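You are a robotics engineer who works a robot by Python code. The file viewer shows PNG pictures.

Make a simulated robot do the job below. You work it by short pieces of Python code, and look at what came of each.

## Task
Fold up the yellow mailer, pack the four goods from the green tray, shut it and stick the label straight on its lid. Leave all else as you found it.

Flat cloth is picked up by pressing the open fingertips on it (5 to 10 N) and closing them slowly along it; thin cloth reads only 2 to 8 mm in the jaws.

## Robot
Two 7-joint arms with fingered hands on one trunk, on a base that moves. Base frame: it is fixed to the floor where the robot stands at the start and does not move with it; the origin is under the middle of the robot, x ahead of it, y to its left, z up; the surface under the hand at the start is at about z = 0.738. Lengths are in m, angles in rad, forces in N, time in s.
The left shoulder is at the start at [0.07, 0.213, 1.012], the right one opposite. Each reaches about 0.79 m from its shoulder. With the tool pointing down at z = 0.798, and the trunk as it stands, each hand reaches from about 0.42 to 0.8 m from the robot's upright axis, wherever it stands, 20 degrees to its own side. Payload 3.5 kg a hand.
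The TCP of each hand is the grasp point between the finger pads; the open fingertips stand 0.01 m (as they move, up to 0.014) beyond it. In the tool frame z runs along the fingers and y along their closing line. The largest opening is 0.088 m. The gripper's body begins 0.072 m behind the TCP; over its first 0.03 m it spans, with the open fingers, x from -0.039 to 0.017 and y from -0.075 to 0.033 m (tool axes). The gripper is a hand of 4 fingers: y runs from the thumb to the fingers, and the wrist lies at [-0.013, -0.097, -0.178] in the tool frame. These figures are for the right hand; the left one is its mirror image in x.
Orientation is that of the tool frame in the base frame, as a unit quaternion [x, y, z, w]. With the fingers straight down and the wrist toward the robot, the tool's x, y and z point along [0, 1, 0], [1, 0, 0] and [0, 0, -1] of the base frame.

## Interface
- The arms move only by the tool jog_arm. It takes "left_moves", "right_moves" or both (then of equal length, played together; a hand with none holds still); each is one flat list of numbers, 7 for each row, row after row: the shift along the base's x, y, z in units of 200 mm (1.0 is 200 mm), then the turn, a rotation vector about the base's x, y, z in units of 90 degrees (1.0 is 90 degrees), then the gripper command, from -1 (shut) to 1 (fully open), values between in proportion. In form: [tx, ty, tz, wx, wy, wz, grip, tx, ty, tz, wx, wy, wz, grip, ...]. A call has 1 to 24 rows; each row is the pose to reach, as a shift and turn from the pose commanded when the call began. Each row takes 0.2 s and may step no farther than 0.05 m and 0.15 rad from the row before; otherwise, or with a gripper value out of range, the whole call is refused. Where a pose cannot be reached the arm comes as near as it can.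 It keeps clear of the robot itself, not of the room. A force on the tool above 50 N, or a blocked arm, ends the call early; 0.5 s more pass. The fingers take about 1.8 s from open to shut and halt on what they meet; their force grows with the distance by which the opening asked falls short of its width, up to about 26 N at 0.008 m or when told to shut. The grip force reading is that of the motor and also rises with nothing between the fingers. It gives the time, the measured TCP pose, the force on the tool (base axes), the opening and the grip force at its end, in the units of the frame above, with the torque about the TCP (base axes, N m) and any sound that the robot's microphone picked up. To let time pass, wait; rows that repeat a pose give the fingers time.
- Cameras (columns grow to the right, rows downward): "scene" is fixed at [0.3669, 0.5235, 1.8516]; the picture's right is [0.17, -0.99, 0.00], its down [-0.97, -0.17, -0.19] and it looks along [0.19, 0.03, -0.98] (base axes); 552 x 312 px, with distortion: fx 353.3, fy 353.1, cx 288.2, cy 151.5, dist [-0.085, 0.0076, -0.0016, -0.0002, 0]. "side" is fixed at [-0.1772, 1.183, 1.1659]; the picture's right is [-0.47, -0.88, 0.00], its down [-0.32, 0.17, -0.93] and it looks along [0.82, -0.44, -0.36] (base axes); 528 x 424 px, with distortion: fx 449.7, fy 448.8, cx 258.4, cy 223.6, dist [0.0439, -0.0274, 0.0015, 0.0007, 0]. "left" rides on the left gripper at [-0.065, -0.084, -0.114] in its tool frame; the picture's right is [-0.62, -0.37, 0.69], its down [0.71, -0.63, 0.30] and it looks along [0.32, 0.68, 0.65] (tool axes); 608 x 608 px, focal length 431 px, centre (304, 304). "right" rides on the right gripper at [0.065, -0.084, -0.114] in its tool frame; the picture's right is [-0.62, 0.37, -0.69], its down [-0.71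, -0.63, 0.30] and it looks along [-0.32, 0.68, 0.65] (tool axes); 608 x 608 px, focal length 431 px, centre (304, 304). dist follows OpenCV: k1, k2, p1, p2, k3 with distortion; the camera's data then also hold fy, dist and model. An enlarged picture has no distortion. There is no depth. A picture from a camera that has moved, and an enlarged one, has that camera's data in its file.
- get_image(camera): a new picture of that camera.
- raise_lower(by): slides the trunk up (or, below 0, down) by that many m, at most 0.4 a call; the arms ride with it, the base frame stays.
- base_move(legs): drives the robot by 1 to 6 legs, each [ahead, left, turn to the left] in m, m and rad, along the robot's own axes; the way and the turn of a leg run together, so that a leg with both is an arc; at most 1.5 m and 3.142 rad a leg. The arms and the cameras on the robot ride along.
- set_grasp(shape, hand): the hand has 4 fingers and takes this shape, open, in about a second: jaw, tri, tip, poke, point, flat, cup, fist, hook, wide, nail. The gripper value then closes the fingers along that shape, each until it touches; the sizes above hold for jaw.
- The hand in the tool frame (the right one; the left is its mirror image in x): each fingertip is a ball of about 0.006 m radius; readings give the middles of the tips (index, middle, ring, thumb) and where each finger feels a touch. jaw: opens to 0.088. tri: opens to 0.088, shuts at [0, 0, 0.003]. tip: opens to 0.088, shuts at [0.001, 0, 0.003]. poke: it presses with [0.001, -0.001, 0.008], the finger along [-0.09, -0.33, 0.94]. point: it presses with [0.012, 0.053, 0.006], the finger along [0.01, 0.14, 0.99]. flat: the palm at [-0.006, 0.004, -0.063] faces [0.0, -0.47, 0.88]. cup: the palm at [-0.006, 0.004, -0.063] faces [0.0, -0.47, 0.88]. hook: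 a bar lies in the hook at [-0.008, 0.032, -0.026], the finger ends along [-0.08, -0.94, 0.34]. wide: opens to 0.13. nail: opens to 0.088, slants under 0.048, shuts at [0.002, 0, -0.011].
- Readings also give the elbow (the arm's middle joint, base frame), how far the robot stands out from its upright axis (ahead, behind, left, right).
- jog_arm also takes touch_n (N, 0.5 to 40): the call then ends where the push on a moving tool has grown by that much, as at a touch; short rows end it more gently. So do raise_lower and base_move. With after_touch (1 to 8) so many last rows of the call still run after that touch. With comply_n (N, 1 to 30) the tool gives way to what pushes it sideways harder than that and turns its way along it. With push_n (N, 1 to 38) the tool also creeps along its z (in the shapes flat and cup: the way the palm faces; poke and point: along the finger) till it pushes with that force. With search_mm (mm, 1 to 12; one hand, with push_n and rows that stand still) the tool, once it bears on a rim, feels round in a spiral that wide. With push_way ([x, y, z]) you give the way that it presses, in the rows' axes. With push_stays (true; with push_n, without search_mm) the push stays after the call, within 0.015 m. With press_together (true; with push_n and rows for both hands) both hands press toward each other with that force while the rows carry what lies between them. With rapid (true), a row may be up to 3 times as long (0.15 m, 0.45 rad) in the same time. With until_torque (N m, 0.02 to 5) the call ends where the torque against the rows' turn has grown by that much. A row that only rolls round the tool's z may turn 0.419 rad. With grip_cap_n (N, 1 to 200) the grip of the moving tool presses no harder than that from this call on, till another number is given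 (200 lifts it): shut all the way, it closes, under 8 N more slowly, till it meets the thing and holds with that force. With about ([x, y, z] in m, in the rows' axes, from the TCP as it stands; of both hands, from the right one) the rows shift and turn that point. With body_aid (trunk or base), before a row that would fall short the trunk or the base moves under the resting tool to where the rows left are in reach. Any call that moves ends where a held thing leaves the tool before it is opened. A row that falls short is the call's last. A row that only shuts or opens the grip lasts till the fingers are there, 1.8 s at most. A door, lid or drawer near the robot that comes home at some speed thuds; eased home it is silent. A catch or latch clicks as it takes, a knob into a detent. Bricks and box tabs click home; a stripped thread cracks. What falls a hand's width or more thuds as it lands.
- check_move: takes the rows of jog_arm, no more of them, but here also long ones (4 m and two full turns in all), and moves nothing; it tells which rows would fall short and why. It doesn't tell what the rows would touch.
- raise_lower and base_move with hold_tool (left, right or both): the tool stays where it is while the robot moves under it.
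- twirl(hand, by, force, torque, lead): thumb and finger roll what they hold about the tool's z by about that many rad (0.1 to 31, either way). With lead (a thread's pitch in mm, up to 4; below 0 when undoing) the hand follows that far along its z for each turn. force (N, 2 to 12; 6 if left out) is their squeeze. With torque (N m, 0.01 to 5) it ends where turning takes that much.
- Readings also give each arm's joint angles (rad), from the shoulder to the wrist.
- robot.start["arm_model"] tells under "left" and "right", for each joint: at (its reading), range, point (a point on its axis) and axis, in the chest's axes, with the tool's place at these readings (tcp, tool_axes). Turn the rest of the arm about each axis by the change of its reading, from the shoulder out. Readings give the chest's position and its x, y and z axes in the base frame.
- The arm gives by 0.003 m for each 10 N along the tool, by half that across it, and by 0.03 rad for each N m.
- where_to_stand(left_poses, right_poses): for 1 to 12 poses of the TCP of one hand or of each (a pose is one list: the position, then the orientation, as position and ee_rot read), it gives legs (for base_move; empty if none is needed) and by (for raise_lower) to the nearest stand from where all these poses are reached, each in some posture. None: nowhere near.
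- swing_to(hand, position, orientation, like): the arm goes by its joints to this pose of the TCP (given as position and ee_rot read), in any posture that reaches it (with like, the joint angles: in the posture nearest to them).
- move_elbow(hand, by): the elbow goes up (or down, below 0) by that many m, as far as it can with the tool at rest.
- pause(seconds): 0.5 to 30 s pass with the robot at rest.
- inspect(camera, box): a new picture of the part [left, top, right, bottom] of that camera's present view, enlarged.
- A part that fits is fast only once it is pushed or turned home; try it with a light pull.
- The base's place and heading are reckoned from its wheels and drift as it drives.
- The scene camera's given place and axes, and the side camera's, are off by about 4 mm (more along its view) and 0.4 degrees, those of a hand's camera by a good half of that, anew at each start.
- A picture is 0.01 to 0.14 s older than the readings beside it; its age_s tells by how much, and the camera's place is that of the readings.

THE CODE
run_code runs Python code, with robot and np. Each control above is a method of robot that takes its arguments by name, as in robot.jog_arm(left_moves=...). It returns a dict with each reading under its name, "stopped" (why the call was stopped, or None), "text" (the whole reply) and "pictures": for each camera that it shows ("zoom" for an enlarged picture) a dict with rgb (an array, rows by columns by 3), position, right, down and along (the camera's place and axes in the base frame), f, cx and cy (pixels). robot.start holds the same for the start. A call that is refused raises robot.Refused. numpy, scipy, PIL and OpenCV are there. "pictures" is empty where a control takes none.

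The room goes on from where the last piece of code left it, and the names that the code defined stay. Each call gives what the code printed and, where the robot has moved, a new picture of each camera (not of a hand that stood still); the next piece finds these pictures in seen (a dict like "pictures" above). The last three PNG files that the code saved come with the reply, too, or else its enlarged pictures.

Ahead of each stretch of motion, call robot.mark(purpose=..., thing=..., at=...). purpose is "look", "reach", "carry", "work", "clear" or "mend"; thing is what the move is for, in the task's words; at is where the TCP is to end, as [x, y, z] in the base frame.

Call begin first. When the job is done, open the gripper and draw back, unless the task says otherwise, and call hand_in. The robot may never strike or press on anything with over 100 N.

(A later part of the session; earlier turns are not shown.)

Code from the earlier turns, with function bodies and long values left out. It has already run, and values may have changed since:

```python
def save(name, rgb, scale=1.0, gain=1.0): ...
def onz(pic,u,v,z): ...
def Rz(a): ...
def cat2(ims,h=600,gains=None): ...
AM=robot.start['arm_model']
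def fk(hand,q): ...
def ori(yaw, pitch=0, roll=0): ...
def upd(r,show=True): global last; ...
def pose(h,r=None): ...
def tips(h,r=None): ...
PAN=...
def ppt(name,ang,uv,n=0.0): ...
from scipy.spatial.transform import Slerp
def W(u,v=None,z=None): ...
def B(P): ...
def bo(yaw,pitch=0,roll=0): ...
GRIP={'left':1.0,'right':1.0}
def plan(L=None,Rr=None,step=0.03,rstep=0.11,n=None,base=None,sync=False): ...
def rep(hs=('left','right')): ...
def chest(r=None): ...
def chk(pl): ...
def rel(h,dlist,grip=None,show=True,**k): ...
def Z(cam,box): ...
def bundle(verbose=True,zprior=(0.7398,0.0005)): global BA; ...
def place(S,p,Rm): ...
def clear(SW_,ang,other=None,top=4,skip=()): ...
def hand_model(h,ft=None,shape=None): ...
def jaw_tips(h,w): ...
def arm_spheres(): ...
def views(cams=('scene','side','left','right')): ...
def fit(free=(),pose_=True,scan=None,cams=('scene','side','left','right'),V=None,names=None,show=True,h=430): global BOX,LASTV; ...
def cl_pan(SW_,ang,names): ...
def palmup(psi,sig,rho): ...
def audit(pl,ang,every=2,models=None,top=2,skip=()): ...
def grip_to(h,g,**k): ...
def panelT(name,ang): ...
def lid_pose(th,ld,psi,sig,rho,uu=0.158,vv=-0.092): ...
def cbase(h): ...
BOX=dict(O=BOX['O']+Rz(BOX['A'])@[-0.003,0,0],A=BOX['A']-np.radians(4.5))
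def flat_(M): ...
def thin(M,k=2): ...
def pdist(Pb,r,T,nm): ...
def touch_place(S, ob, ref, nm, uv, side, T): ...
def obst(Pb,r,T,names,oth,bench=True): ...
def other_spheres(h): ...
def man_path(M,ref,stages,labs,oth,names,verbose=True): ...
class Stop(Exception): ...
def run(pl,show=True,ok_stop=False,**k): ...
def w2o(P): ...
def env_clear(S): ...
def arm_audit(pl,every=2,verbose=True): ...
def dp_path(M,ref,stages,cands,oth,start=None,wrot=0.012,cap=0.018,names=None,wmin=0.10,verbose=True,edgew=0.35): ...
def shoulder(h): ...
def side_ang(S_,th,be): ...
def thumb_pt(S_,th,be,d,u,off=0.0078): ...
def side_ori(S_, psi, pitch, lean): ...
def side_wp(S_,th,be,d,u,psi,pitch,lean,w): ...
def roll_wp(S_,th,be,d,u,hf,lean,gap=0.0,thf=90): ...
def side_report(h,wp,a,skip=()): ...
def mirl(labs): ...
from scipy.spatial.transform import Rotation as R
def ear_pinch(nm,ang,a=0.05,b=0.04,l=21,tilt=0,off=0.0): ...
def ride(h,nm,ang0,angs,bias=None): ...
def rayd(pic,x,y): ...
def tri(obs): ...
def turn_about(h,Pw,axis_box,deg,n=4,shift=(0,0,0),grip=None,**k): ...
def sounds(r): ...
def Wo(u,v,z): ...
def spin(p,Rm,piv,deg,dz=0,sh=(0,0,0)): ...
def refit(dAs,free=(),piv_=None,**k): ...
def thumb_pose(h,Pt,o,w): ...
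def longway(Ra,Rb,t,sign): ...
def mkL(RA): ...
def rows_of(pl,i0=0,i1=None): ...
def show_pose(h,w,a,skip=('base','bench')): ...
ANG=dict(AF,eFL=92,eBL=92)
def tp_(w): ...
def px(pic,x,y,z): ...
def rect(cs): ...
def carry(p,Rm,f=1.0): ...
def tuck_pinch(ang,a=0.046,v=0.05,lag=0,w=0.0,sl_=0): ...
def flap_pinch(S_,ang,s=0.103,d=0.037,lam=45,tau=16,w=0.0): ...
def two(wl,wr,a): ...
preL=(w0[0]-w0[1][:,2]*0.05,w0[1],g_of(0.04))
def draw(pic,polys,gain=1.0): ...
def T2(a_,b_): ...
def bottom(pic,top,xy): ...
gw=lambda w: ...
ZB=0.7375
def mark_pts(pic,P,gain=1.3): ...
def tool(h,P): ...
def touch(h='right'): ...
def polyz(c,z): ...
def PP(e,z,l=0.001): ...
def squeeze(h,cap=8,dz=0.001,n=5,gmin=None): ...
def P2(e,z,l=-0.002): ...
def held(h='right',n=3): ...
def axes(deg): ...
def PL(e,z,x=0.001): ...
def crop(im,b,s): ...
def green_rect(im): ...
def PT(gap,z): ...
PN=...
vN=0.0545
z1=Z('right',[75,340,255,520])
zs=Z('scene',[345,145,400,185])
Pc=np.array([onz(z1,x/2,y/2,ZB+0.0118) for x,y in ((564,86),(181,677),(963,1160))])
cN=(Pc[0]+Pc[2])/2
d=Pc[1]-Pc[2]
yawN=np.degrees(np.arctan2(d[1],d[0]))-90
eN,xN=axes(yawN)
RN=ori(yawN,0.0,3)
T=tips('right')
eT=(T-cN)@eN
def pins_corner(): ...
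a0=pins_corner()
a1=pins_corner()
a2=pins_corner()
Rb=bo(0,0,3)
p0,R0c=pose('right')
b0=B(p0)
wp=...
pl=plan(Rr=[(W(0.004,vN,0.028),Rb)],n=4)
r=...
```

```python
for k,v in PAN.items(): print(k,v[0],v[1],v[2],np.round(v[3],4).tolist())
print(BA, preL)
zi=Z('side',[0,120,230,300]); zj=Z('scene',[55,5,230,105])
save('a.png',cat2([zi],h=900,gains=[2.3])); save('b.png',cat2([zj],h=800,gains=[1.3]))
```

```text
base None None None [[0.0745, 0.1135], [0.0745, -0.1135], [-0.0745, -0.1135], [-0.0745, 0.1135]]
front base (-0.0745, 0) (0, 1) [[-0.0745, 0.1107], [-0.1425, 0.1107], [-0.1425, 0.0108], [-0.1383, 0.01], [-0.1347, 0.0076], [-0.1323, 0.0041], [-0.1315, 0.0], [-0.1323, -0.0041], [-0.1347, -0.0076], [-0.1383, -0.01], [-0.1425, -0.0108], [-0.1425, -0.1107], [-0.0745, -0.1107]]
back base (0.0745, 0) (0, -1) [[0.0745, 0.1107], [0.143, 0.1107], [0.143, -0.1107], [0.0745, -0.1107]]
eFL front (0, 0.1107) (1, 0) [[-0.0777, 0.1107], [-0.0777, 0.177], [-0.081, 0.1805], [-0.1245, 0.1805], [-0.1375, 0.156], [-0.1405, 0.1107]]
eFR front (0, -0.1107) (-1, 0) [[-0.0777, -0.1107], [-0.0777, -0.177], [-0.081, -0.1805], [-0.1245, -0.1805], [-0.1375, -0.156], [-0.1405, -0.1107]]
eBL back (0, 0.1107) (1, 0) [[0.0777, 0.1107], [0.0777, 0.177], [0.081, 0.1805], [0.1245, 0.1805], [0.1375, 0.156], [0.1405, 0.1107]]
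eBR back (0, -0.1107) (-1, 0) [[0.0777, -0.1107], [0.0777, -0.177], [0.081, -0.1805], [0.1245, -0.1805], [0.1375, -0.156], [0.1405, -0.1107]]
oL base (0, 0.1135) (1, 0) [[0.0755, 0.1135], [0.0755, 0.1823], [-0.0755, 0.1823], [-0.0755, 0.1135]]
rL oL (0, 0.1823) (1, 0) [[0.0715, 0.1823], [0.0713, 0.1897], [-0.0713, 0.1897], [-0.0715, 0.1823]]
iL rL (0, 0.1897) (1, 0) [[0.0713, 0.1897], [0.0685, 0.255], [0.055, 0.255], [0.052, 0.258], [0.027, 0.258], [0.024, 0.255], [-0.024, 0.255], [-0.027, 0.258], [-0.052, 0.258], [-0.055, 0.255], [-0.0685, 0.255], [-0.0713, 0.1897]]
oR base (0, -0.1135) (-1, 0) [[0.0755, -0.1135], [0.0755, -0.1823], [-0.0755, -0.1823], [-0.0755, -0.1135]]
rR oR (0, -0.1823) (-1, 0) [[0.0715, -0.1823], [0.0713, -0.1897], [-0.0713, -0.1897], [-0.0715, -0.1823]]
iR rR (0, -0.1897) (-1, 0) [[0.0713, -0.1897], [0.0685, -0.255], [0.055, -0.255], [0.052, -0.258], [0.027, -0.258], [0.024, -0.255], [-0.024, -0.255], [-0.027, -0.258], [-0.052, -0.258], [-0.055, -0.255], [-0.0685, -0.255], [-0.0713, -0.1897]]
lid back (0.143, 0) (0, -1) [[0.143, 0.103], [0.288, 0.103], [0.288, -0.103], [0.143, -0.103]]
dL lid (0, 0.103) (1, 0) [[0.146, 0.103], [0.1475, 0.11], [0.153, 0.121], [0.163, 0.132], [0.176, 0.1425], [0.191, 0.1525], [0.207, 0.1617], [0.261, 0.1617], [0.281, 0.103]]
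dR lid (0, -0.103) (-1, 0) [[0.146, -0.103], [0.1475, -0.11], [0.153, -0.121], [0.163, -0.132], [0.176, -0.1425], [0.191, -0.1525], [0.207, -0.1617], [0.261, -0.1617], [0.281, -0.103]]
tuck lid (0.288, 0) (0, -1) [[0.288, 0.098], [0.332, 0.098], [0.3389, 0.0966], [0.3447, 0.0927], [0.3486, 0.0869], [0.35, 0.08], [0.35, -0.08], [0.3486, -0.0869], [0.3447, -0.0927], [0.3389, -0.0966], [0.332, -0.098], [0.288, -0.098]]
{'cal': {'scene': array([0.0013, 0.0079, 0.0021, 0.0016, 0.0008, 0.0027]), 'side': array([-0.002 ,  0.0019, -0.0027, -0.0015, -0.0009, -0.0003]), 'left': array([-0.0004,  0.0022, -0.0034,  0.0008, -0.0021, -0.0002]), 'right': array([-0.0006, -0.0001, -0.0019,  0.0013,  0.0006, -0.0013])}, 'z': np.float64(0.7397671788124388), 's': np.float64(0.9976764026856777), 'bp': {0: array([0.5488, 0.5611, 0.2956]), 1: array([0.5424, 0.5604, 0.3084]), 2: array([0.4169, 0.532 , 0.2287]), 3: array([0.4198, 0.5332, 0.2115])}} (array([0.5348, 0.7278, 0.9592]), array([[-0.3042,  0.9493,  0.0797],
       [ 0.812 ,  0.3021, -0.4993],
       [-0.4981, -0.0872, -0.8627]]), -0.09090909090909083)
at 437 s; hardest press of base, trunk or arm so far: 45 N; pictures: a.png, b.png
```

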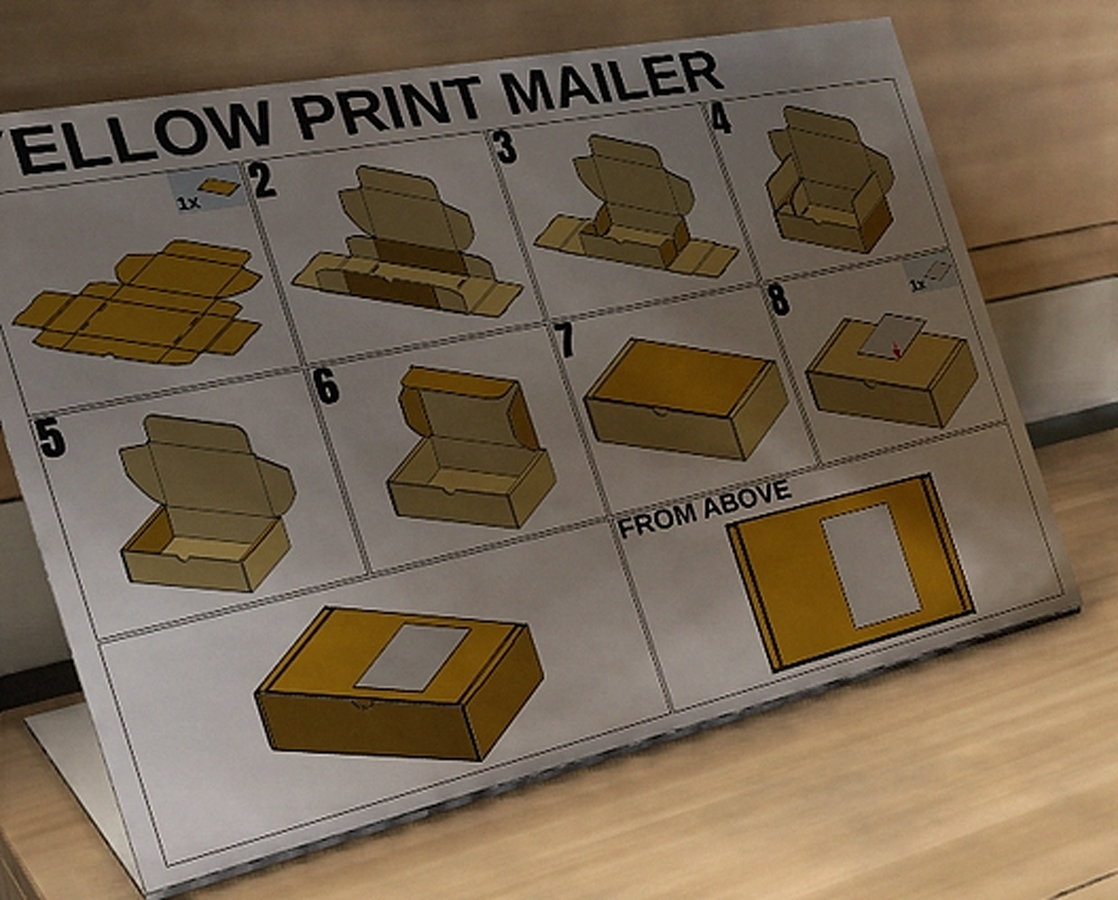

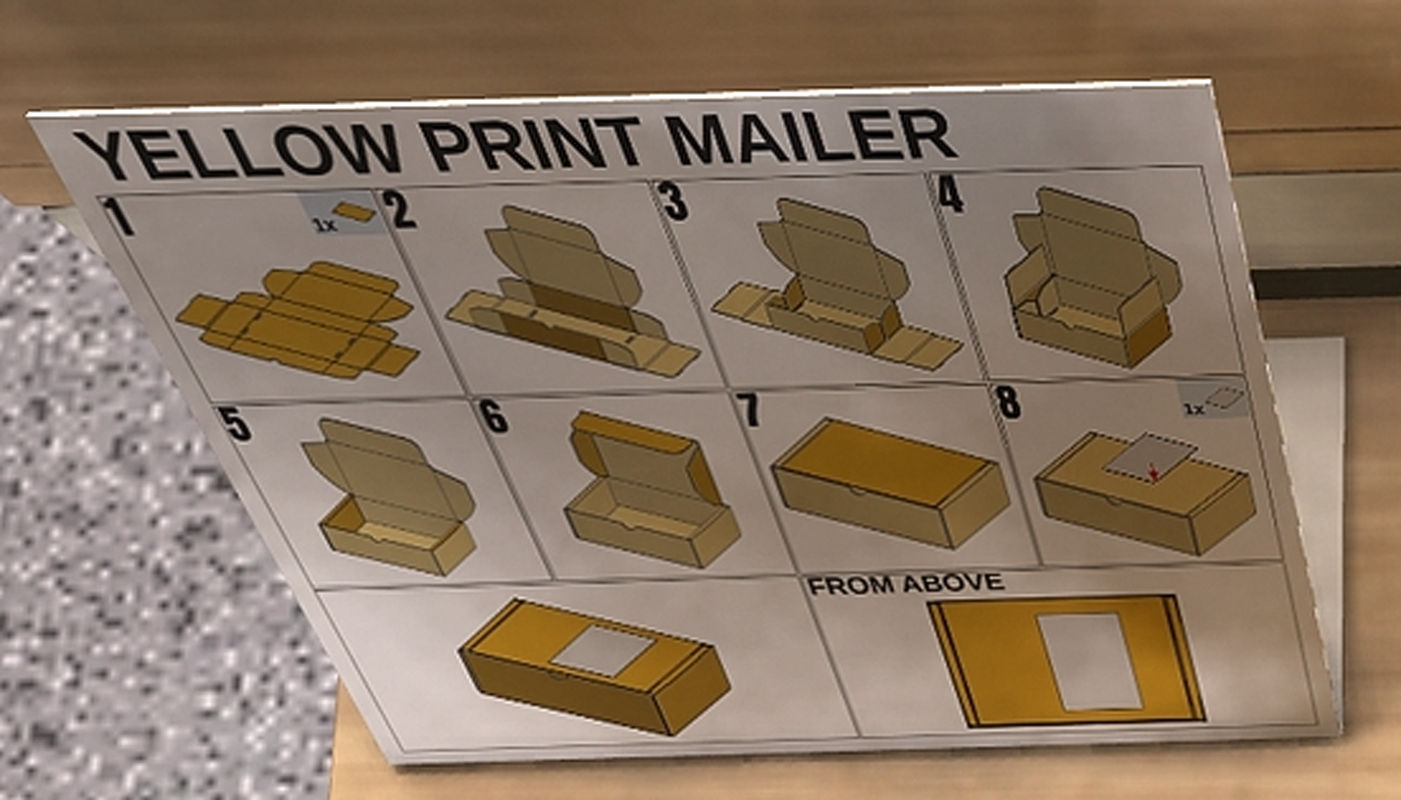

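```python
V=views(); fit(['lid','dR','dL','tuck','back','front'],V=V,h=330)
print([ (j['range']) for j in robot.start['arm_model']['right']['joints']] if 'joints' in robot.start['arm_model']['right'] else robot.start['arm_model']['right'].keys())
```

```text
box [0.5001 0.5366] 17.61 moved [2.1 0.1] -0.55 {'front': 86.9, 'eFL': 90.0, 'eFR': 90.5, 'back': 85.5, 'lid': 1.2, 'dR': 14.2, 'eBR': 90.5, 'eBL': 90.0, 'tuck': 54.6, 'oR': 90.0, 'rR': 90.0, 'iR': 89.5, 'oL': 90.0, 'rL': 90.0, 'iL': 90.0, 'dL': -0.6} med 0.75 n 411
dict_keys(['at', 'range', 'point', 'axis', 'slides', 'tcp', 'tool_axes'])
at 437 s; hardest press of base, trunk or arm so far: 45 N; pictures: fit.png
```

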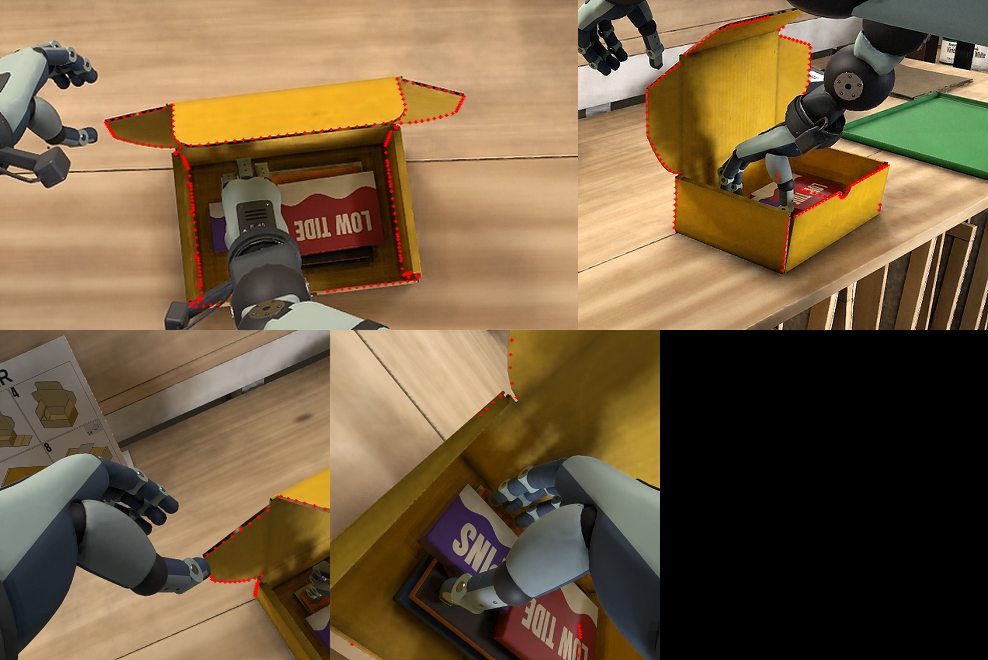

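```python
WMAX=lambda h:0.13 if last[h+'_shape']=='wide' else 0.088
def G(h,w): return float(np.clip(w/WMAX(h)*2-1,-1,1)) if w>0 else -1.0
def wide_tips(h,w):
    ft=jaw_tips('right',w); ft[:,2]-=0.33*max(0,w-0.086); 
    if h=='left': ft[:,0]*=-1
    return ft
def HM(h,w): return hand_model(h,wide_tips(h,max(w,0.002)),'jaw')
def audit2(pl,angs,every=1,top=3,skip=()):
    N=len(next(iter(pl.values()))['P'])
    for i in sorted(set(list(range(0,N,every))+[N-1])):
        Hs={h:(place(HM(h,(pl[h]['G'][i]+1)/2*WMAX(h)),pl[h]['P'][i],pl[h]['R'][i]) if h in pl else place(hand_model(h),*pose(h))) for h in('left','right')}
        a=angs[i] if isinstance(angs,list) else angs
        print(i,' || '.join(h[0]+': '+clear(Hs[h],a,Hs['left' if h=='right' else 'right'],top=top,skip=skip) for h in pl))
def fp(h,a,w=0,**k):
    p,o,_=flap_pinch('L' if h=='left' else 'R',a,**k); return (p,o,G(h,w))
KEY=np.array([(ANG['lid'],0,0,30),(3,30,6,30),(6,60,17,30),(11,95,28,30),(31,96,28,25),(54,92,28,20)],float)
def f2(t):
    k=np.array([np.interp(t,np.arange(len(KEY)),KEY[:,j]) for j in range(4)]); a=dict(ANG,lid=k[0])
    for nm in('dL','dR'): a[nm]=k[1]+ANG[nm]*max(0,1-t/2)
    return a,k[2],k[3]
ts=np.r_[np.linspace(0,3,13),np.linspace(3,5,9)[1:]]
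AS=[f2(t)[0] for t in ts]
WP={h:[fp(h,f2(t)[0],0,s=0.107,d=0.041,lam=f2(t)[2],tau=f2(t)[1]) for t in ts] for h in('left','right')}
def mk(WP,base=None):
    return {h:dict(p0=(base or {}).get(h,pose(h))[0],R0=(base or {}).get(h,pose(h))[1],P=np.array([w[0] for w in ws]),R=np.array([w[1] for w in ws]),G=np.array([w[2] for w in ws],float)) for h,ws in WP.items()}
pl=mk(WP); audit2(pl,AS,every=2,skip=('dL','dR','bench','base'))
for h in WP:
    print(h,'max step',np.linalg.norm(np.diff(pl[h]['P'],axis=0),axis=1).max().round(4),max((R.from_matrix(a@b.T).magnitude() for a,b in zip(pl[h]['R'][1:],pl[h]['R'][:-1]))))
    print([B(w[0]).round(3).tolist() for w in WP[h][::4]])
    print([B(w[0]+w[1]@np.array([-0.013 if h=='right' else 0.013,-0.097,-0.178])).round(3).tolist() for w in WP[h][::4]])
```

```text
0 l: index/lid 30 thumb/lid 34 middle/lid 42 || r: index/lid 30 thumb/lid 34 middle/lid 42
2 l: index/lid 30 thumb/lid 35 middle/lid 42 || r: index/lid 30 thumb/lid 35 middle/lid 42
4 l: index/lid 30 thumb/lid 35 middle/lid 42 || r: index/lid 30 thumb/lid 35 middle/lid 42
6 l: index/lid 29 thumb/lid 35 thumb/tuck 39 || r: index/lid 29 thumb/lid 35 thumb/tuck 37
8 l: index/lid 29 thumb/tuck 33 thumb/lid 35 || r: index/lid 29 thumb/tuck 33 thumb/lid 35
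10 l: thumb/tuck 26 index/lid 29 thumb/lid 36 || r: thumb/tuck 26 index/lid 29 thumb/lid 36
12 l: thumb/tuck 20 index/lid 28 palm/tuck 31 || r: thumb/tuck 20 index/lid 28 palm/tuck 31
14 l: thumb/tuck 17 index/lid 28 palm/tuck 29 || r: thumb/tuck 17 index/lid 28 palm/tuck 29
16 l: thumb/tuck 14 palm/tuck 26 index/lid 28 || r: thumb/tuck 14 palm/tuck 26 index/lid 28
18 l: thumb/tuck 13 palm/tuck 26 index/lid 28 || r: thumb/tuck 13 palm/tuck 26 index/lid 28
20 l: ring/rL 8 ring/oL 8 ring/iL 9 || r: ring/rR 8 ring/oR 8 ring/iR 9
left max step 0.0118 0.13706845382708385
[[0.087, 0.145, 0.179], [0.062, 0.14, 0.179], [0.041, 0.125, 0.178], [0.026, 0.101, 0.173], [-0.007, 0.1, 0.149], [-0.031, 0.103, 0.109]]
[[-0.001, 0.247, 0.332], [-0.053, 0.193, 0.338], [-0.08, 0.145, 0.34], [-0.105, 0.089, 0.328], [-0.173, 0.088, 0.265], [-0.225, 0.098, 0.168]]
right max step 0.0118 0.1370684538270839
[[0.076, -0.144, 0.179], [0.057, -0.137, 0.18], [0.041, -0.125, 0.178], [0.026, -0.101, 0.173], [-0.007, -0.1, 0.149], [-0.031, -0.103, 0.109]]
[[-0.034, -0.218, 0.334], [-0.064, -0.174, 0.338], [-0.08, -0.145, 0.34], [-0.105, -0.089, 0.328], [-0.173, -0.088, 0.265], [-0.225, -0.098, 0.168]]
at 437 s; hardest press of base, trunk or arm so far: 45 N; pictures: none, as the robot has not moved
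```

```python
def backoff(w,d,g=None,up=0): return (w[0]-w[1][:,2]*d+[0,0,up],w[1],w[2] if g is None else g)
preR=backoff(WP['right'][0],0.042,G('right',0.04)); preL2=backoff(WP['left'][0],0.042,G('left',0.04))
print(B(preR[0]),B(preL2[0]))
Rb=pose('right')[1]; mixR=lambda A_,B_,t: Slerp([0,1],R.from_matrix([A_,B_]))(t).as_matrix()
wp=[(W(0.002,0.054,0.062),Rb,GRIP['right']),(W(-0.004,0.035,0.104),Rb,G('right',0.05)),(W(-0.015,-0.04,0.140),mixR(Rb,preR[1],0.3),G('right',0.04)),(W(-0.010,-0.135,0.192),mixR(Rb,preR[1],0.7)),(W(0.030,-0.180,0.226),preR[1]),(preR[0]+[0,0,0.012],preR[1]),preR]
plA=plan(Rr=wp,step=0.028,rstep=0.12); print(chk(plA)); audit2(plA,ANG,every=1,skip=('base','bench'))
full={'right':[(plA['right']['P'][i],plA['right']['R'][i],0) for i in (3,8,-1)]+WP['right'],'left':[preL2]*3+WP['left']}
print(chk(mk(full)))
```

```text
[ 0.0727 -0.1646  0.216 ] [0.0889 0.1665 0.2151]
N=15 every row is in reach
0 r: middle/lid 19 ring/lid 20 index/lid 21
1 r: middle/lid 25 ring/lid 25 index/lid 27
2 r: middle/lid 31 ring/lid 31 index/lid 32
3 r: middle/lid 36 ring/lid 37 index/lid 37
4 r: middle/lid 41 index/lid 42 ring/lid 42
5 r: palm/tuck 46 middle/lid 46 index/tuck 46
6 r: palm/tuck 36 index/tuck 36 middle/tuck 39
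7 r: index/tuck 28 palm/tuck 30 middle/tuck 36
8 r: index/tuck 32 ring/dR 37 palm/tuck 37
9 r: middle/dR 38 ring/dR 40 index/dR 40
10 r: middle/dR 31 index/dR 31 ring/dR 37
11 r: index/dR 31 middle/dR 34 ring/dR 42
12 r: index/dR 35 middle/dR 38 ring/dR 47
13 r: middle/dR 32 index/dR 33 ring/dR 37
14 r: middle/dR 28 thumb/dR 29 index/dR 29
N=24 left hand would fall short: row 23, 24 (row 23: the arm would meet the other arm; short by 0.011 m and 0.07 rad; another posture of the arm reaches the last pose; with body_aid the robot looks for a place from which the rows are in reach)
at 437 s; hardest press of base, trunk or arm so far: 45 N; pictures: scene, side
```

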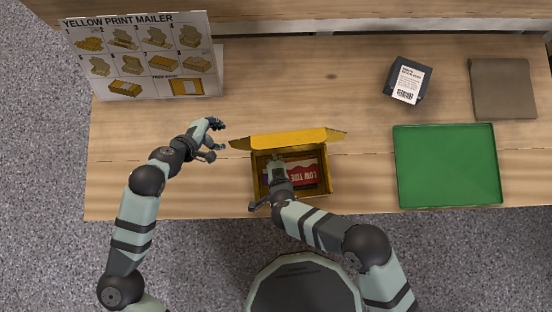

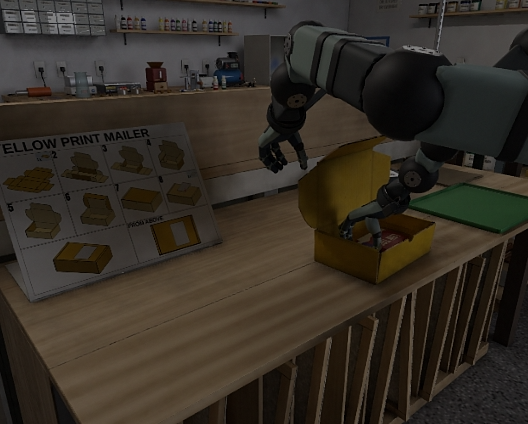

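```python
def build(KEY_):
    global KEY,AS,WP
    KEY=np.array(KEY_,float); AS=[f2(t)[0] for t in ts]
    WP={h:[fp(h,f2(t)[0],0,s=0.107,d=0.041,lam=f2(t)[2],tau=f2(t)[1]) for t in ts] for h in('left','right')}
for k4,k5 in (((31,96,30,25),(54,92,32,20)),((31,96,28,22),(54,92,28,12)),((31,96,30,23),(54,92,31,15)),((31,96,32,26),(54,92,36,24)),((31,96,28,20),(54,92,28,8))):
    build([(ANG['lid'],0,0,30),(3,30,6,30),(6,60,17,30),(11,95,28,30),k4,k5])
    full={'right':[(plA['right']['P'][i],plA['right']['R'][i],0) for i in (3,8,-1)]+WP['right'],'left':[preL2]*3+WP['left']}
    print(k4,k5,chk(mk(full))[:200]); audit2(mk({h:WP[h][-1:] for h in WP}),AS[-1],skip=('dL','dR','bench','base'),top=5)
```

```text
(31, 96, 30, 25) (54, 92, 32, 20) N=24 every row is in reach
0 l: ring/rL 8 ring/oL 8 ring/iL 9 ring/eFL 11 thumb/tuck 14 || r: ring/rR 8 ring/oR 8 ring/iR 9 ring/eFR 11 thumb/tuck 14
(31, 96, 28, 22) (54, 92, 28, 12) N=24 every row is in reach
0 l: thumb/tuck 5 ring/rL 9 ring/oL 9 ring/iL 10 ring/eFL 13 || r: thumb/tuck 5 ring/rR 9 ring/oR 9 ring/iR 10 ring/eFR 13
(31, 96, 30, 23) (54, 92, 31, 15) N=24 every row is in reach
0 l: ring/rL 9 ring/oL 9 thumb/tuck 9 ring/iL 9 ring/eFL 12 || r: ring/rR 9 ring/oR 9 thumb/tuck 9 ring/iR 9 ring/eFR 12
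(31, 96, 32, 26) (54, 92, 36, 24) N=24 left hand would fall short: row 24 (row 24: joint 5 at its end (1 is at the shoulder); short by 0.004 m and 0.035 rad; another posture of the arm reaches the last pose; with body_aid the robot lo
0 l: ring/rL 7 ring/oL 7 ring/iL 8 ring/eFL 11 middle/rL 20 || r: ring/rR 7 ring/oR 7 ring/iR 8 ring/eFR 11 middle/rR 20
(31, 96, 28, 20) (54, 92, 28, 8) N=24 every row is in reach
0 l: thumb/tuck 2 ring/rL 10 ring/oL 10 ring/iL 11 ring/eFL 14 || r: thumb/tuck 2 ring/rR 10 ring/oR 10 ring/iR 11 ring/eFR 14
at 437 s; hardest press of base, trunk or arm so far: 45 N; pictures: scene, side
```

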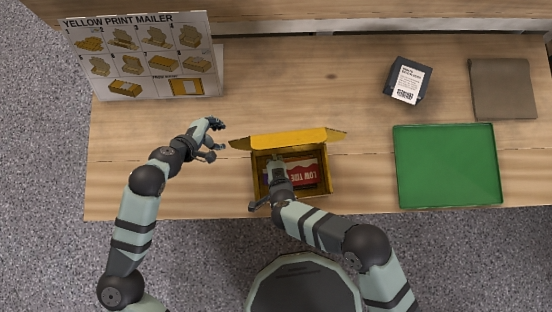

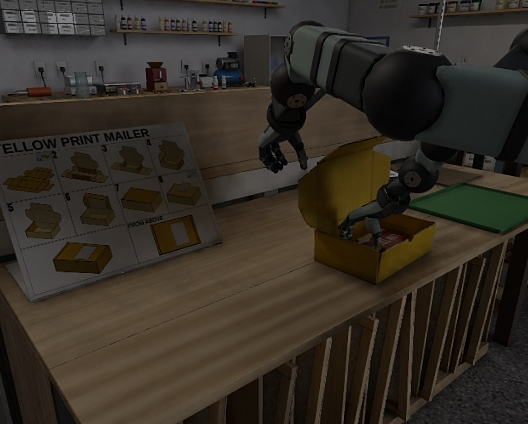

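```python
build([(ANG['lid'],0,0,30),(3,30,6,30),(6,60,17,30),(11,95,28,30),(31,96,30,24),(54,92,31,17)])
from scipy.optimize import brentq
def corner(h,ang,a=0.047,v0=0.0,w=0.075,gap=0.004,yaw=0,roll=0,rr=0.0058,pitch=None):
    ft=wide_tips(h,w); Rp,tp=panelT('tuck',ang); C=ppt('tuck',ang,(0.288+a,v0),-(0.0011+rr))[0]+[0,0,0.0011]
    Rl,tl=panelT('lid',ang)
    def mkp(p):
        o=R.from_euler('y',-np.radians(p)).as_matrix()@ori(yaw,0,roll); return C-o@ft[3],o
    def g(p):
        t,o=mkp(p); L=(ft[:3]@o.T+t-[0,0,0.0011]-tl)@Rl; return (-L[:,2]).min()-0.0011-0.0065-gap
    p=brentq(g,-40,70) if pitch is None else pitch; t,o=mkp(p)
    return (W(t),Rz(BOX['A'])@o,G(h,w)),p
def tip_of(ang): return ppt('tuck',ang,(0.35,0))[0]+[0,0,0.0011]
A5=dict(AS[-1],dL=90,dR=90)
STG=[(52,56),(54,70),(57,85),(61,98),(66,104),(71,104),(75,102)]
for h in ('left','right'):
    for (l,t),a_ in zip(STG,np.linspace(0.047,0.044,len(STG))):
        a=dict(A5,lid=l,tuck=t); wpp,p=corner(h,a,a=a_,yaw=-15 if h=='left' else 15)
        H=place(HM(h,0.075),wpp[0],wpp[1]); print(h,l,t,'pitch %.0f'%p,'tip',tip_of(a)[[0,2]].round(4),'thumb',B(wpp[0]+wpp[1]@wide_tips(h,0.075)[3]).round(3),clear(H,a,top=4,skip=('base',)))
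print('front top',ppt('front',ANG,(-0.1425,0.05),0.0011)+[0,0,0.0011])
```

```text
left 52 56 pitch -8 tip [-0.0873  0.1529] thumb [-0.074  0.     0.163] thumb/tuck -0 index/lid 5 middle/lid 7 ring/lid 11
left 54 70 pitch -0 tip [-0.0843  0.133 ] thumb [-0.074 -0.     0.147] thumb/tuck -0 index/lid 4 middle/lid 7 ring/lid 12
left 57 85 pitch 6 tip [-0.077  0.112] thumb [-0.071 -0.     0.128] thumb/tuck -0 index/lid 5 middle/lid 7 ring/lid 12
left 61 98 pitch 11 tip [-0.0677  0.0935] thumb [-0.067  0.     0.111] thumb/tuck -0 index/lid 4 middle/lid 7 ring/lid 12
left 66 104 pitch 15 tip [-0.0631  0.0786] thumb [-0.065  0.     0.097] thumb/tuck -0 index/lid 4 middle/lid 7 ring/lid 12
left 71 104 pitch 20 tip [-0.0633  0.0661] thumb [-0.067 -0.     0.084] thumb/tuck -0 index/lid 4 middle/lid 7 ring/lid 12
left 75 102 pitch 24 tip [-0.0649  0.0563] thumb [-0.069 -0.     0.075] thumb/tuck -0 index/lid 4 middle/lid 7 thumb/front 8
right 52 56 pitch -8 tip [-0.0873  0.1529] thumb [-0.074  0.     0.163] thumb/tuck -0 index/lid 4 middle/lid 7 ring/lid 11
right 54 70 pitch -0 tip [-0.0843  0.133 ] thumb [-0.074  0.     0.147] thumb/tuck -0 index/lid 4 middle/lid 7 ring/lid 12
right 57 85 pitch 6 tip [-0.077  0.112] thumb [-0.071 -0.     0.128] thumb/tuck -0 index/lid 5 middle/lid 7 ring/lid 12
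right 61 98 pitch 11 tip [-0.0677  0.0935] thumb [-0.067  0.     0.111] thumb/tuck -0 index/lid 4 middle/lid 7 ring/lid 12
right 66 104 pitch 15 tip [-0.0631  0.0786] thumb [-0.065  0.     0.097] thumb/tuck -0 index/lid 5 middle/lid 7 ring/lid 12
right 71 104 pitch 20 tip [-0.0633  0.0661] thumb [-0.067  0.     0.084] thumb/tuck -0 index/lid 5 middle/lid 7 ring/lid 12
right 75 102 pitch 24 tip [-0.0649  0.0563] thumb [-0.069  0.     0.075] thumb/tuck -0 index/lid 5 middle/lid 7 thumb/front 8
front top [[-0.0771  0.05    0.0691]]
at 437 s; hardest press of base, trunk or arm so far: 45 N; pictures: none, as the robot has not moved
```

```python
def backstop(h,gap=0.0,z=0.052,w=0.07,v0=0.0,yaw=87,roll=0,pitch=0,ang=None):
    ang=ang or ANG; sg=1 if h=='right' else -1; o=ori(sg*yaw,pitch,sg*roll); ft=wide_tips(h,w)
    ub=0.0745+z/np.tan(np.radians(ang['back']))+0.0011+0.0068+gap; T=ft@o.T
    t=np.array([ub-min(T[0,0],T[3,0]),v0,z-T[[0,3],2].mean()]); return (W(t),Rz(BOX['A'])@o,G(h,w))
def seq(hA,yawA=15,yawB=87,v0B=0.0,rollA=0):
    hB='left' if hA=='right' else 'right'; sA=1 if hA=='left' else -1; sB=-sA
    pinA,pinB=WP[hA][-1],WP[hB][-1]; Rb_=Rz(BOX['A'])
    cs=[corner(hA,dict(A5,lid=l,tuck=t),a=a_,yaw=-sA*yawA,roll=rollA*sA)[0] for (l,t),a_ in zip(STG,np.linspace(0.047,0.044,len(STG)))]
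    out=lambda pin,s_:(pin[0]-pin[1][:,2]*0.03+Rb_@[0,s_*0.045,0.015],pin[1],0)
    A_=[out(pinA,sA),(W(-0.06,sA*0.12,0.20),mixR(pinA[1],cs[0][1],0.55),0),(cs[0][0]+[0,0,0.035],cs[0][1],0),cs[0]]; B_=[pinB]*4
    bs=backstop(hB,yaw=yawB,v0=v0B)
    B_+=[out(pinB,sB),(W(0.03,sB*0.19,0.15),mixR(pinB[1],bs[1],0.4),0),(W(0.115,sB*0.11,0.12),mixR(pinB[1],bs[1],0.85),0),(bs[0]+Rb_@[0.015,0,0.02],bs[1],0),bs]; A_+=[cs[0]]*5
    A_+=[cs[2],cs[4],cs[6],corner(hA,dict(A5,lid=94,tuck=90),a=-0.005,yaw=-sA*yawA,roll=rollA*sA,pitch=0)[0]]; B_+=[bs]*4
    return {hA:A_,hB:B_}
head={'right':[(plA['right']['P'][i],plA['right']['R'][i],0) for i in (3,-1)]+[WP['right'][i] for i in (0,4,8,12,15,18,20)],'left':[preL2]*2+[WP['left'][i] for i in (0,4,8,12,15,18,20)]}
for hA in ('left','right'):
    s=seq(hA); full={h:head[h]+s[h] for h in head}; print(hA,len(full['left']),chk(mk(full)))
```

```text
left 22 N=22 right hand would fall short: row 15, 17, 18, 19, 20, 21, 22 (row 15: the arm would meet the robot's body; short by 0.072 m and 0.925 rad; the last pose is in reach with the trunk moved by -0.05 m; with body_aid the robot looks for a place from which the rows are in reach)
right 22 N=22 left hand would fall short: row 17, 18, 19, 20, 21, 22 (row 17: the arm is stretched; short by 0.088 m and 0.314 rad; no clear posture reaches the last pose from here; it does with the base 0.1 m ahead and 0.0 to the left; it does with the tool turned by [0.192, -0.489, 0.0] rad about the base axes; with body_aid the robot looks
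at 437 s; hardest press of base, trunk or arm so far: 45 N; pictures: scene, side
```

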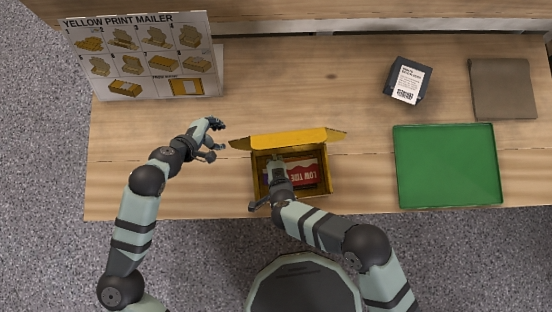

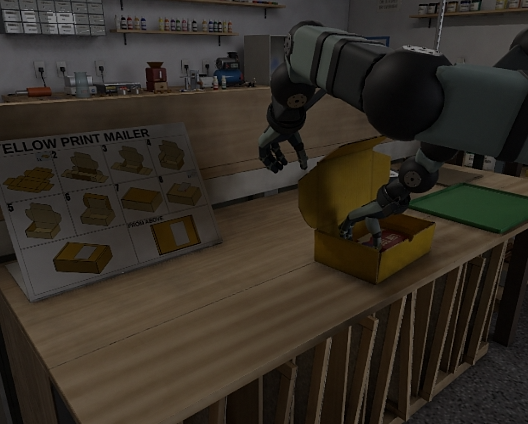

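```python
c,C=chest()
for h in ('left','right'):
    pts=fk(h,np.array(last[h+'_joint angles']))[2]@C.T+c; print(h,B(pts[1]).round(3),'upper',np.linalg.norm(pts[3]-pts[1]).round(3),'fore',np.linalg.norm(pts[5]-pts[3]).round(3),np.array(AM[h]['range']).round(2).tolist())
    q=np.array(last[h+'_joint angles']); 
    for e in (0.1,0.3,0.5,0.7): q[3]=e; p_=fk(h,q)[2]; print(e,np.linalg.norm(p_[5]-p_[1]).round(3),end='; ')
    print()
def bs_search(h,w,v0,yaw,pitch,roll,ang,oth):
    sg=1 if h=='right' else -1; o=R.from_euler('y',-np.radians(roll)).as_matrix()@ori(sg*yaw,pitch,0); M=HM(h,w); S,K=flat_(M); T={k:panelT(k,ang) for k in PAN}
    ft=wide_tips(h,w); ref=ft[0]
    p,i,L=touch_place(S,o,ref,'back',np.array([0.0745+0.050,sg*v0]),-1,T)
    cl,k=obst(S[:,:3]@o.T+p,S[:,3],T,['lid','tuck','dL','dR'],oth)
    Tb=ft@o.T+p; Rp,tp=T['back']; gaps=-((Tb-[0,0,0.0011]-tp)@Rp)[:,2]-0.0071
    return (W(p),Rz(BOX['A'])@o,G(h,w)),cl,k,K[i],L[:2],Tb,gaps
res=[]
a50=dict(A5,lid=52,tuck=56); cw=corner('left',a50,yaw=-15)[0]; oth=np.vstack(list(place(HM('left',0.075),cw[0],cw[1]).values())); oth=np.c_[B(oth[:,:3]),oth[:,3]]
shR=fk('right',np.array(last['right_joint angles']))[2][1]@C.T+c
for w in (0.06,0.085,0.11):
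  for v0 in (0.01,0.03):
    for yaw in (80,90,100):
      for pitch in (0,15):
        for roll in (10,20,30):
            wp_,cl,k,kk,L,Tb,gaps=bs_search('right',w,v0,yaw,pitch,roll,a50,oth); wr=wp_[0]+wp_[1]@[-0.013,-0.097,-0.178]
            res.append((np.linalg.norm(wr-shR),cl,k,w,v0,yaw,pitch,roll,kk,L.round(3),gaps.round(3),Tb[3].round(3)))
res=[r_ for r_ in res if r_[1]>0.008]; res.sort(key=lambda t:t[0])
for r_ in res[:22]: print('%.3f %.0f'%(r_[0],r_[1]*1000),*r_[2:])
```

```text
left [-0.487  0.222  0.332] upper 0.297 fore 0.268 [[-1.15, 2.97], [-0.4, 2.57], [-2.57, 2.57], [0.03, 2.51], [-1.47, 1.47], [-2.01, 2.01], [-3.0, 3.0]]
0.1 0.56; 0.3 0.56; 0.5 0.555; 0.7 0.544; 
right [-0.481 -0.203  0.332] upper 0.297 fore 0.283 [[-1.15, 2.97], [-0.4, 2.57], [-2.57, 2.57], [0.03, 2.51], [-1.47, 1.47], [-2.01, 2.01], [-3.0, 3.0]]
0.1 0.577; 0.3 0.577; 0.5 0.571; 0.7 0.56;
at 437 s; hardest press of base, trunk or arm so far: 45 N; pictures: none, as the robot has not moved
```

```python
def bs_search(h,w,v0,yaw,pitch,roll,ang,oth,zt=0.052):
    sg=1 if h=='right' else -1; o=R.from_euler('y',-np.radians(roll)).as_matrix()@ori(sg*yaw,pitch,0); M=HM(h,w); S,K=flat_(M); T={k:panelT(k,ang) for k in PAN}
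    ft=wide_tips(h,w); p=np.array([0.13,sg*v0,zt])-o@ft[0]; Q=S[:,:3]@o.T
    def dist(u_): return pdist(Q+p+[u_,0,0],S[:,3],T,'back')[0]
    du=0.0
    while dist(du).min()>0.0002 and du>-0.07: du-=max(0.0002,dist(du).min()*0.8)
    p=p+[du,0,0]; d=dist(0); K=np.array(K); gaps={k:round(float(d[K==k].min())*1000,1) for k in('index','middle','ring','thumb')}
    Pb=Q+p; hi=Pb[:,2]>0.092; cl,k=obst(Pb[hi],S[hi,3],T,['lid','tuck','dL','dR'],oth,bench=False)
    return (W(p),Rz(BOX['A'])@o,G(h,w)),cl,k,gaps,ft@o.T+p
res=[]
for w in (0.06,0.085):
  for v0 in (0.012,0.03):
    for yaw in (80,87,95):
      for pitch in (0,12):
        for roll in (10,15,20,25):
            wp_,cl,k,gaps,Tb=bs_search('right',w,v0,yaw,pitch,roll,a50,oth); wr=wp_[0]+wp_[1]@[-0.013,-0.097,-0.178]
            res.append((np.linalg.norm(wr-shR),cl,k,w,v0,yaw,pitch,roll,gaps,Tb[0].round(3),Tb[3].round(3)))
res=[r_ for r_ in res if r_[1]>0.004 and r_[0]<0.57]; res.sort(key=lambda t:-t[1]+0.2*t[0])
for r_ in res[:22]: print('%.3f %.0f'%(r_[0],r_[1]*1000),*r_[2:])
```

```text
0.546 8 lid 0.085 0.012 95 0 25 {'index': 0.1, 'middle': 15.3, 'ring': 30.1, 'thumb': 14.2} [0.099 0.012 0.052] [ 0.111 -0.084  0.058]
0.554 8 lid 0.06 0.012 87 12 20 {'index': 0.2, 'middle': 15.5, 'ring': 30.1, 'thumb': 1.4} [0.097 0.012 0.052] [ 0.103 -0.059  0.039]
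0.549 7 lid 0.085 0.012 80 12 20 {'index': 12.6, 'middle': 28.4, 'ring': 43.2, 'thumb': 0.2} [0.111 0.012 0.052] [ 0.107 -0.082  0.03 ]
0.558 8 lid 0.085 0.012 95 0 20 {'index': 0.1, 'middle': 15.3, 'ring': 30.1, 'thumb': 14.5} [0.097 0.012 0.052] [ 0.11  -0.084  0.057]
0.545 6 lid 0.06 0.012 87 12 25 {'index': 0.1, 'middle': 15.3, 'ring': 30.1, 'thumb': 1.4} [0.098 0.012 0.052] [ 0.106 -0.059  0.039]
0.563 9 lid 0.085 0.012 80 12 10 {'index': 10.2, 'middle': 25.6, 'ring': 40.1, 'thumb': 0.0} [0.103 0.012 0.052] [ 0.095 -0.082  0.031]
0.556 7 lid 0.085 0.012 80 12 15 {'index': 11.6, 'middle': 27.0, 'ring': 41.7, 'thumb': 0.2} [0.107 0.012 0.052] [ 0.101 -0.082  0.03 ]
0.563 8 lid 0.085 0.012 87 12 15 {'index': 0.1, 'middle': 15.3, 'ring': 29.9, 'thumb': 0.9} [0.095 0.012 0.052] [ 0.1   -0.083  0.033]
0.554 7 lid 0.085 0.012 87 12 20 {'index': 0.1, 'middle': 15.5, 'ring': 30.2, 'thumb': 1.1} [0.097 0.012 0.052] [ 0.104 -0.083  0.034]
0.545 4 lid 0.085 0.012 87 12 25 {'index': 0.2, 'middle': 15.6, 'ring': 30.4, 'thumb': 0.1} [0.099 0.012 0.052] [ 0.107 -0.083  0.034]
0.564 7 lid 0.06 0.012 95 12 25 {'index': 0.2, 'middle': 15.2, 'ring': 30.0, 'thumb': 12.5} [0.099 0.012 0.052] [ 0.116 -0.058  0.044]
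0.565 8 lid 0.085 0.012 95 12 25 {'index': 0.1, 'middle': 15.3, 'ring': 30.1, 'thumb': 12.1} [0.099 0.012 0.052] [ 0.119 -0.082  0.04 ]
0.566 8 lid 0.085 0.03 95 12 25 {'index': 0.1, 'middle': 15.3, 'ring': 30.1, 'thumb': 12.1} [0.099 0.03  0.052] [ 0.119 -0.064  0.04 ]
0.563 7 lid 0.06 0.012 87 12 15 {'index': 0.2, 'middle': 15.4, 'ring': 29.9, 'thumb': 1.2} [0.094 0.012 0.052] [ 0.099 -0.059  0.038]
0.555 5 lid 0.085 0.03 87 12 20 {'index': 0.1, 'middle': 15.5, 'ring': 30.2, 'thumb': 1.1} [0.097 0.03  0.052] [ 0.104 -0.065  0.034]
0.565 6 lid 0.085 0.012 87 0 10 {'index': 0.1, 'middle': 15.1, 'ring': 29.8, 'thumb': 0.3} [0.092 0.012 0.052] [ 0.092 -0.085  0.052]
0.564 6 dR 0.085 0.03 87 12 15 {'index': 0.1, 'middle': 15.3, 'ring': 29.9, 'thumb': 0.9} [0.095 0.03  0.052] [ 0.1   -0.065  0.033]
at 437 s; hardest press of base, trunk or arm so far: 45 N; pictures: none, as the robot has not moved
```

```python
def bo2(yaw,pitch,lean): return Rz(BOX['A'])@R.from_euler('y',-np.radians(lean)).as_matrix()@ori(yaw,pitch,0)
def seq2(yawA=15):
    pinA,pinB=WP['left'][-1],WP['right'][-1]; Rb_=Rz(BOX['A'])
    cs=[corner('left',dict(A5,lid=l,tuck=t),a=a_,yaw=-yawA)[0] for (l,t),a_ in zip(STG,np.linspace(0.047,0.044,len(STG)))]
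    out=lambda pin,s_:(pin[0]-pin[1][:,2]*0.03+Rb_@[0,s_*0.045,0.015],pin[1],0)
    A_=[out(pinA,1),(W(-0.06,0.12,0.20),mixR(pinA[1],cs[0][1],0.55),0),(cs[0][0]+[0,0,0.035],cs[0][1],0),cs[0]]; B_=[pinB]*4
    bs=bs_search('right',0.085,0.012,87,12,18,a50,None)[0]
    B_+=[out(pinB,-1),(W(-0.01,-0.20,0.14),bo2(-45,0,35),0),(W(0.07,-0.19,0.13),bo2(15,5,20),0),(W(0.118,-0.10,0.10),bo2(70,10,18),0),bs]; A_+=[cs[0]]*5
    A_+=[cs[2],cs[4],cs[6],corner('left',dict(A5,lid=94,tuck=90),a=-0.005,yaw=-yawA,pitch=0)[0]]; B_+=[bs]*4
    return {'left':A_,'right':B_}
for yA in (15,30):
    s=seq2(yA); full={h:head[h]+s[h] for h in head}; print(yA,len(full['left']),chk(mk(full)))
print((Rz(-BOX['A'])@WP['right'][-1][1]).round(2))
```

```text
15 22 N=22 every row is in reach
30 22 N=22 every row is in reach
[[ 0.4   0.45  0.8 ]
 [-0.03 -0.86  0.51]
 [ 0.92 -0.23 -0.33]]
at 437 s; hardest press of base, trunk or arm so far: 45 N; pictures: scene, side
```

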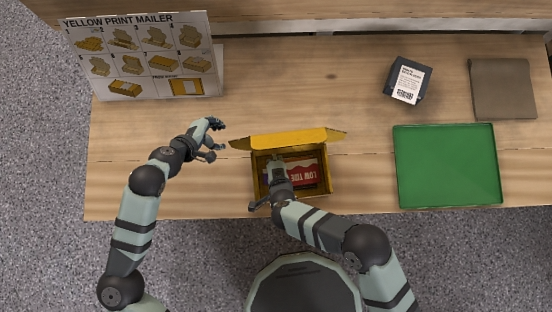

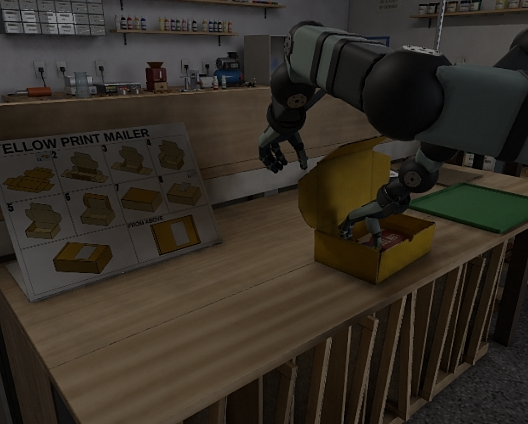

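```python
robot.mark(purpose='reach',thing='dust flaps of the mailer',at=[float(x) for x in WP['right'][0][0]])
r=run(plA,grip_cap_n=200); touch()
V=views(); fit(['lid','dR','dL','tuck','back','front'],V=V,h=330)
zs=Z('scene',[215,115,365,215]); save('a.png',zs['rgb'],scale=2.5,gain=1.3)
```

```text
t 441.0 stopped: None ["right joints allow a turn about the tool's z of: [1.745, -1.745]", 'hardest press of base, trunk or arm so far: 45 N', 'stops so far: 1']
  left tcp [0.0943 0.1713 0.2222] F [0.3 0.2 0. ]
  right tcp [ 0.0744 -0.1643  0.2161] idx [ 0.1007 -0.1639  0.215 ] thb [ 0.0488 -0.1574  0.2157] F [-0.8  0.5  0.1] w 0.0403 g 0.1 q [ 2.34  0.58  0.59  1.62  0.41 -0.11  0.01] {}
  tips [[0.0062, 0.0254, 0.0032], [-0.0093, 0.0258, 0.0028], [-0.0229, 0.0268, 0.0003], [-0.0006, -0.0264, 0.0018]] 
  touch None
box [0.4987 0.5369] 17.6 moved [-1.2  0.7] -0.01 {'front': 88.1, 'eFL': 90.0, 'eFR': 90.5, 'back': 85.7, 'lid': 0.9, 'dR': 13.6, 'eBR': 90.5, 'eBL': 90.0, 'tuck': 53.9, 'oR': 90.0, 'rR': 90.0, 'iR': 89.5, 'oL': 90.0, 'rL': 90.0, 'iL': 90.0, 'dL': -1.3} med 0.7 n 479
at 441 s; hardest press of base, trunk or arm so far: 45 N; pictures: scene, right, side, fit.png, a.png
```

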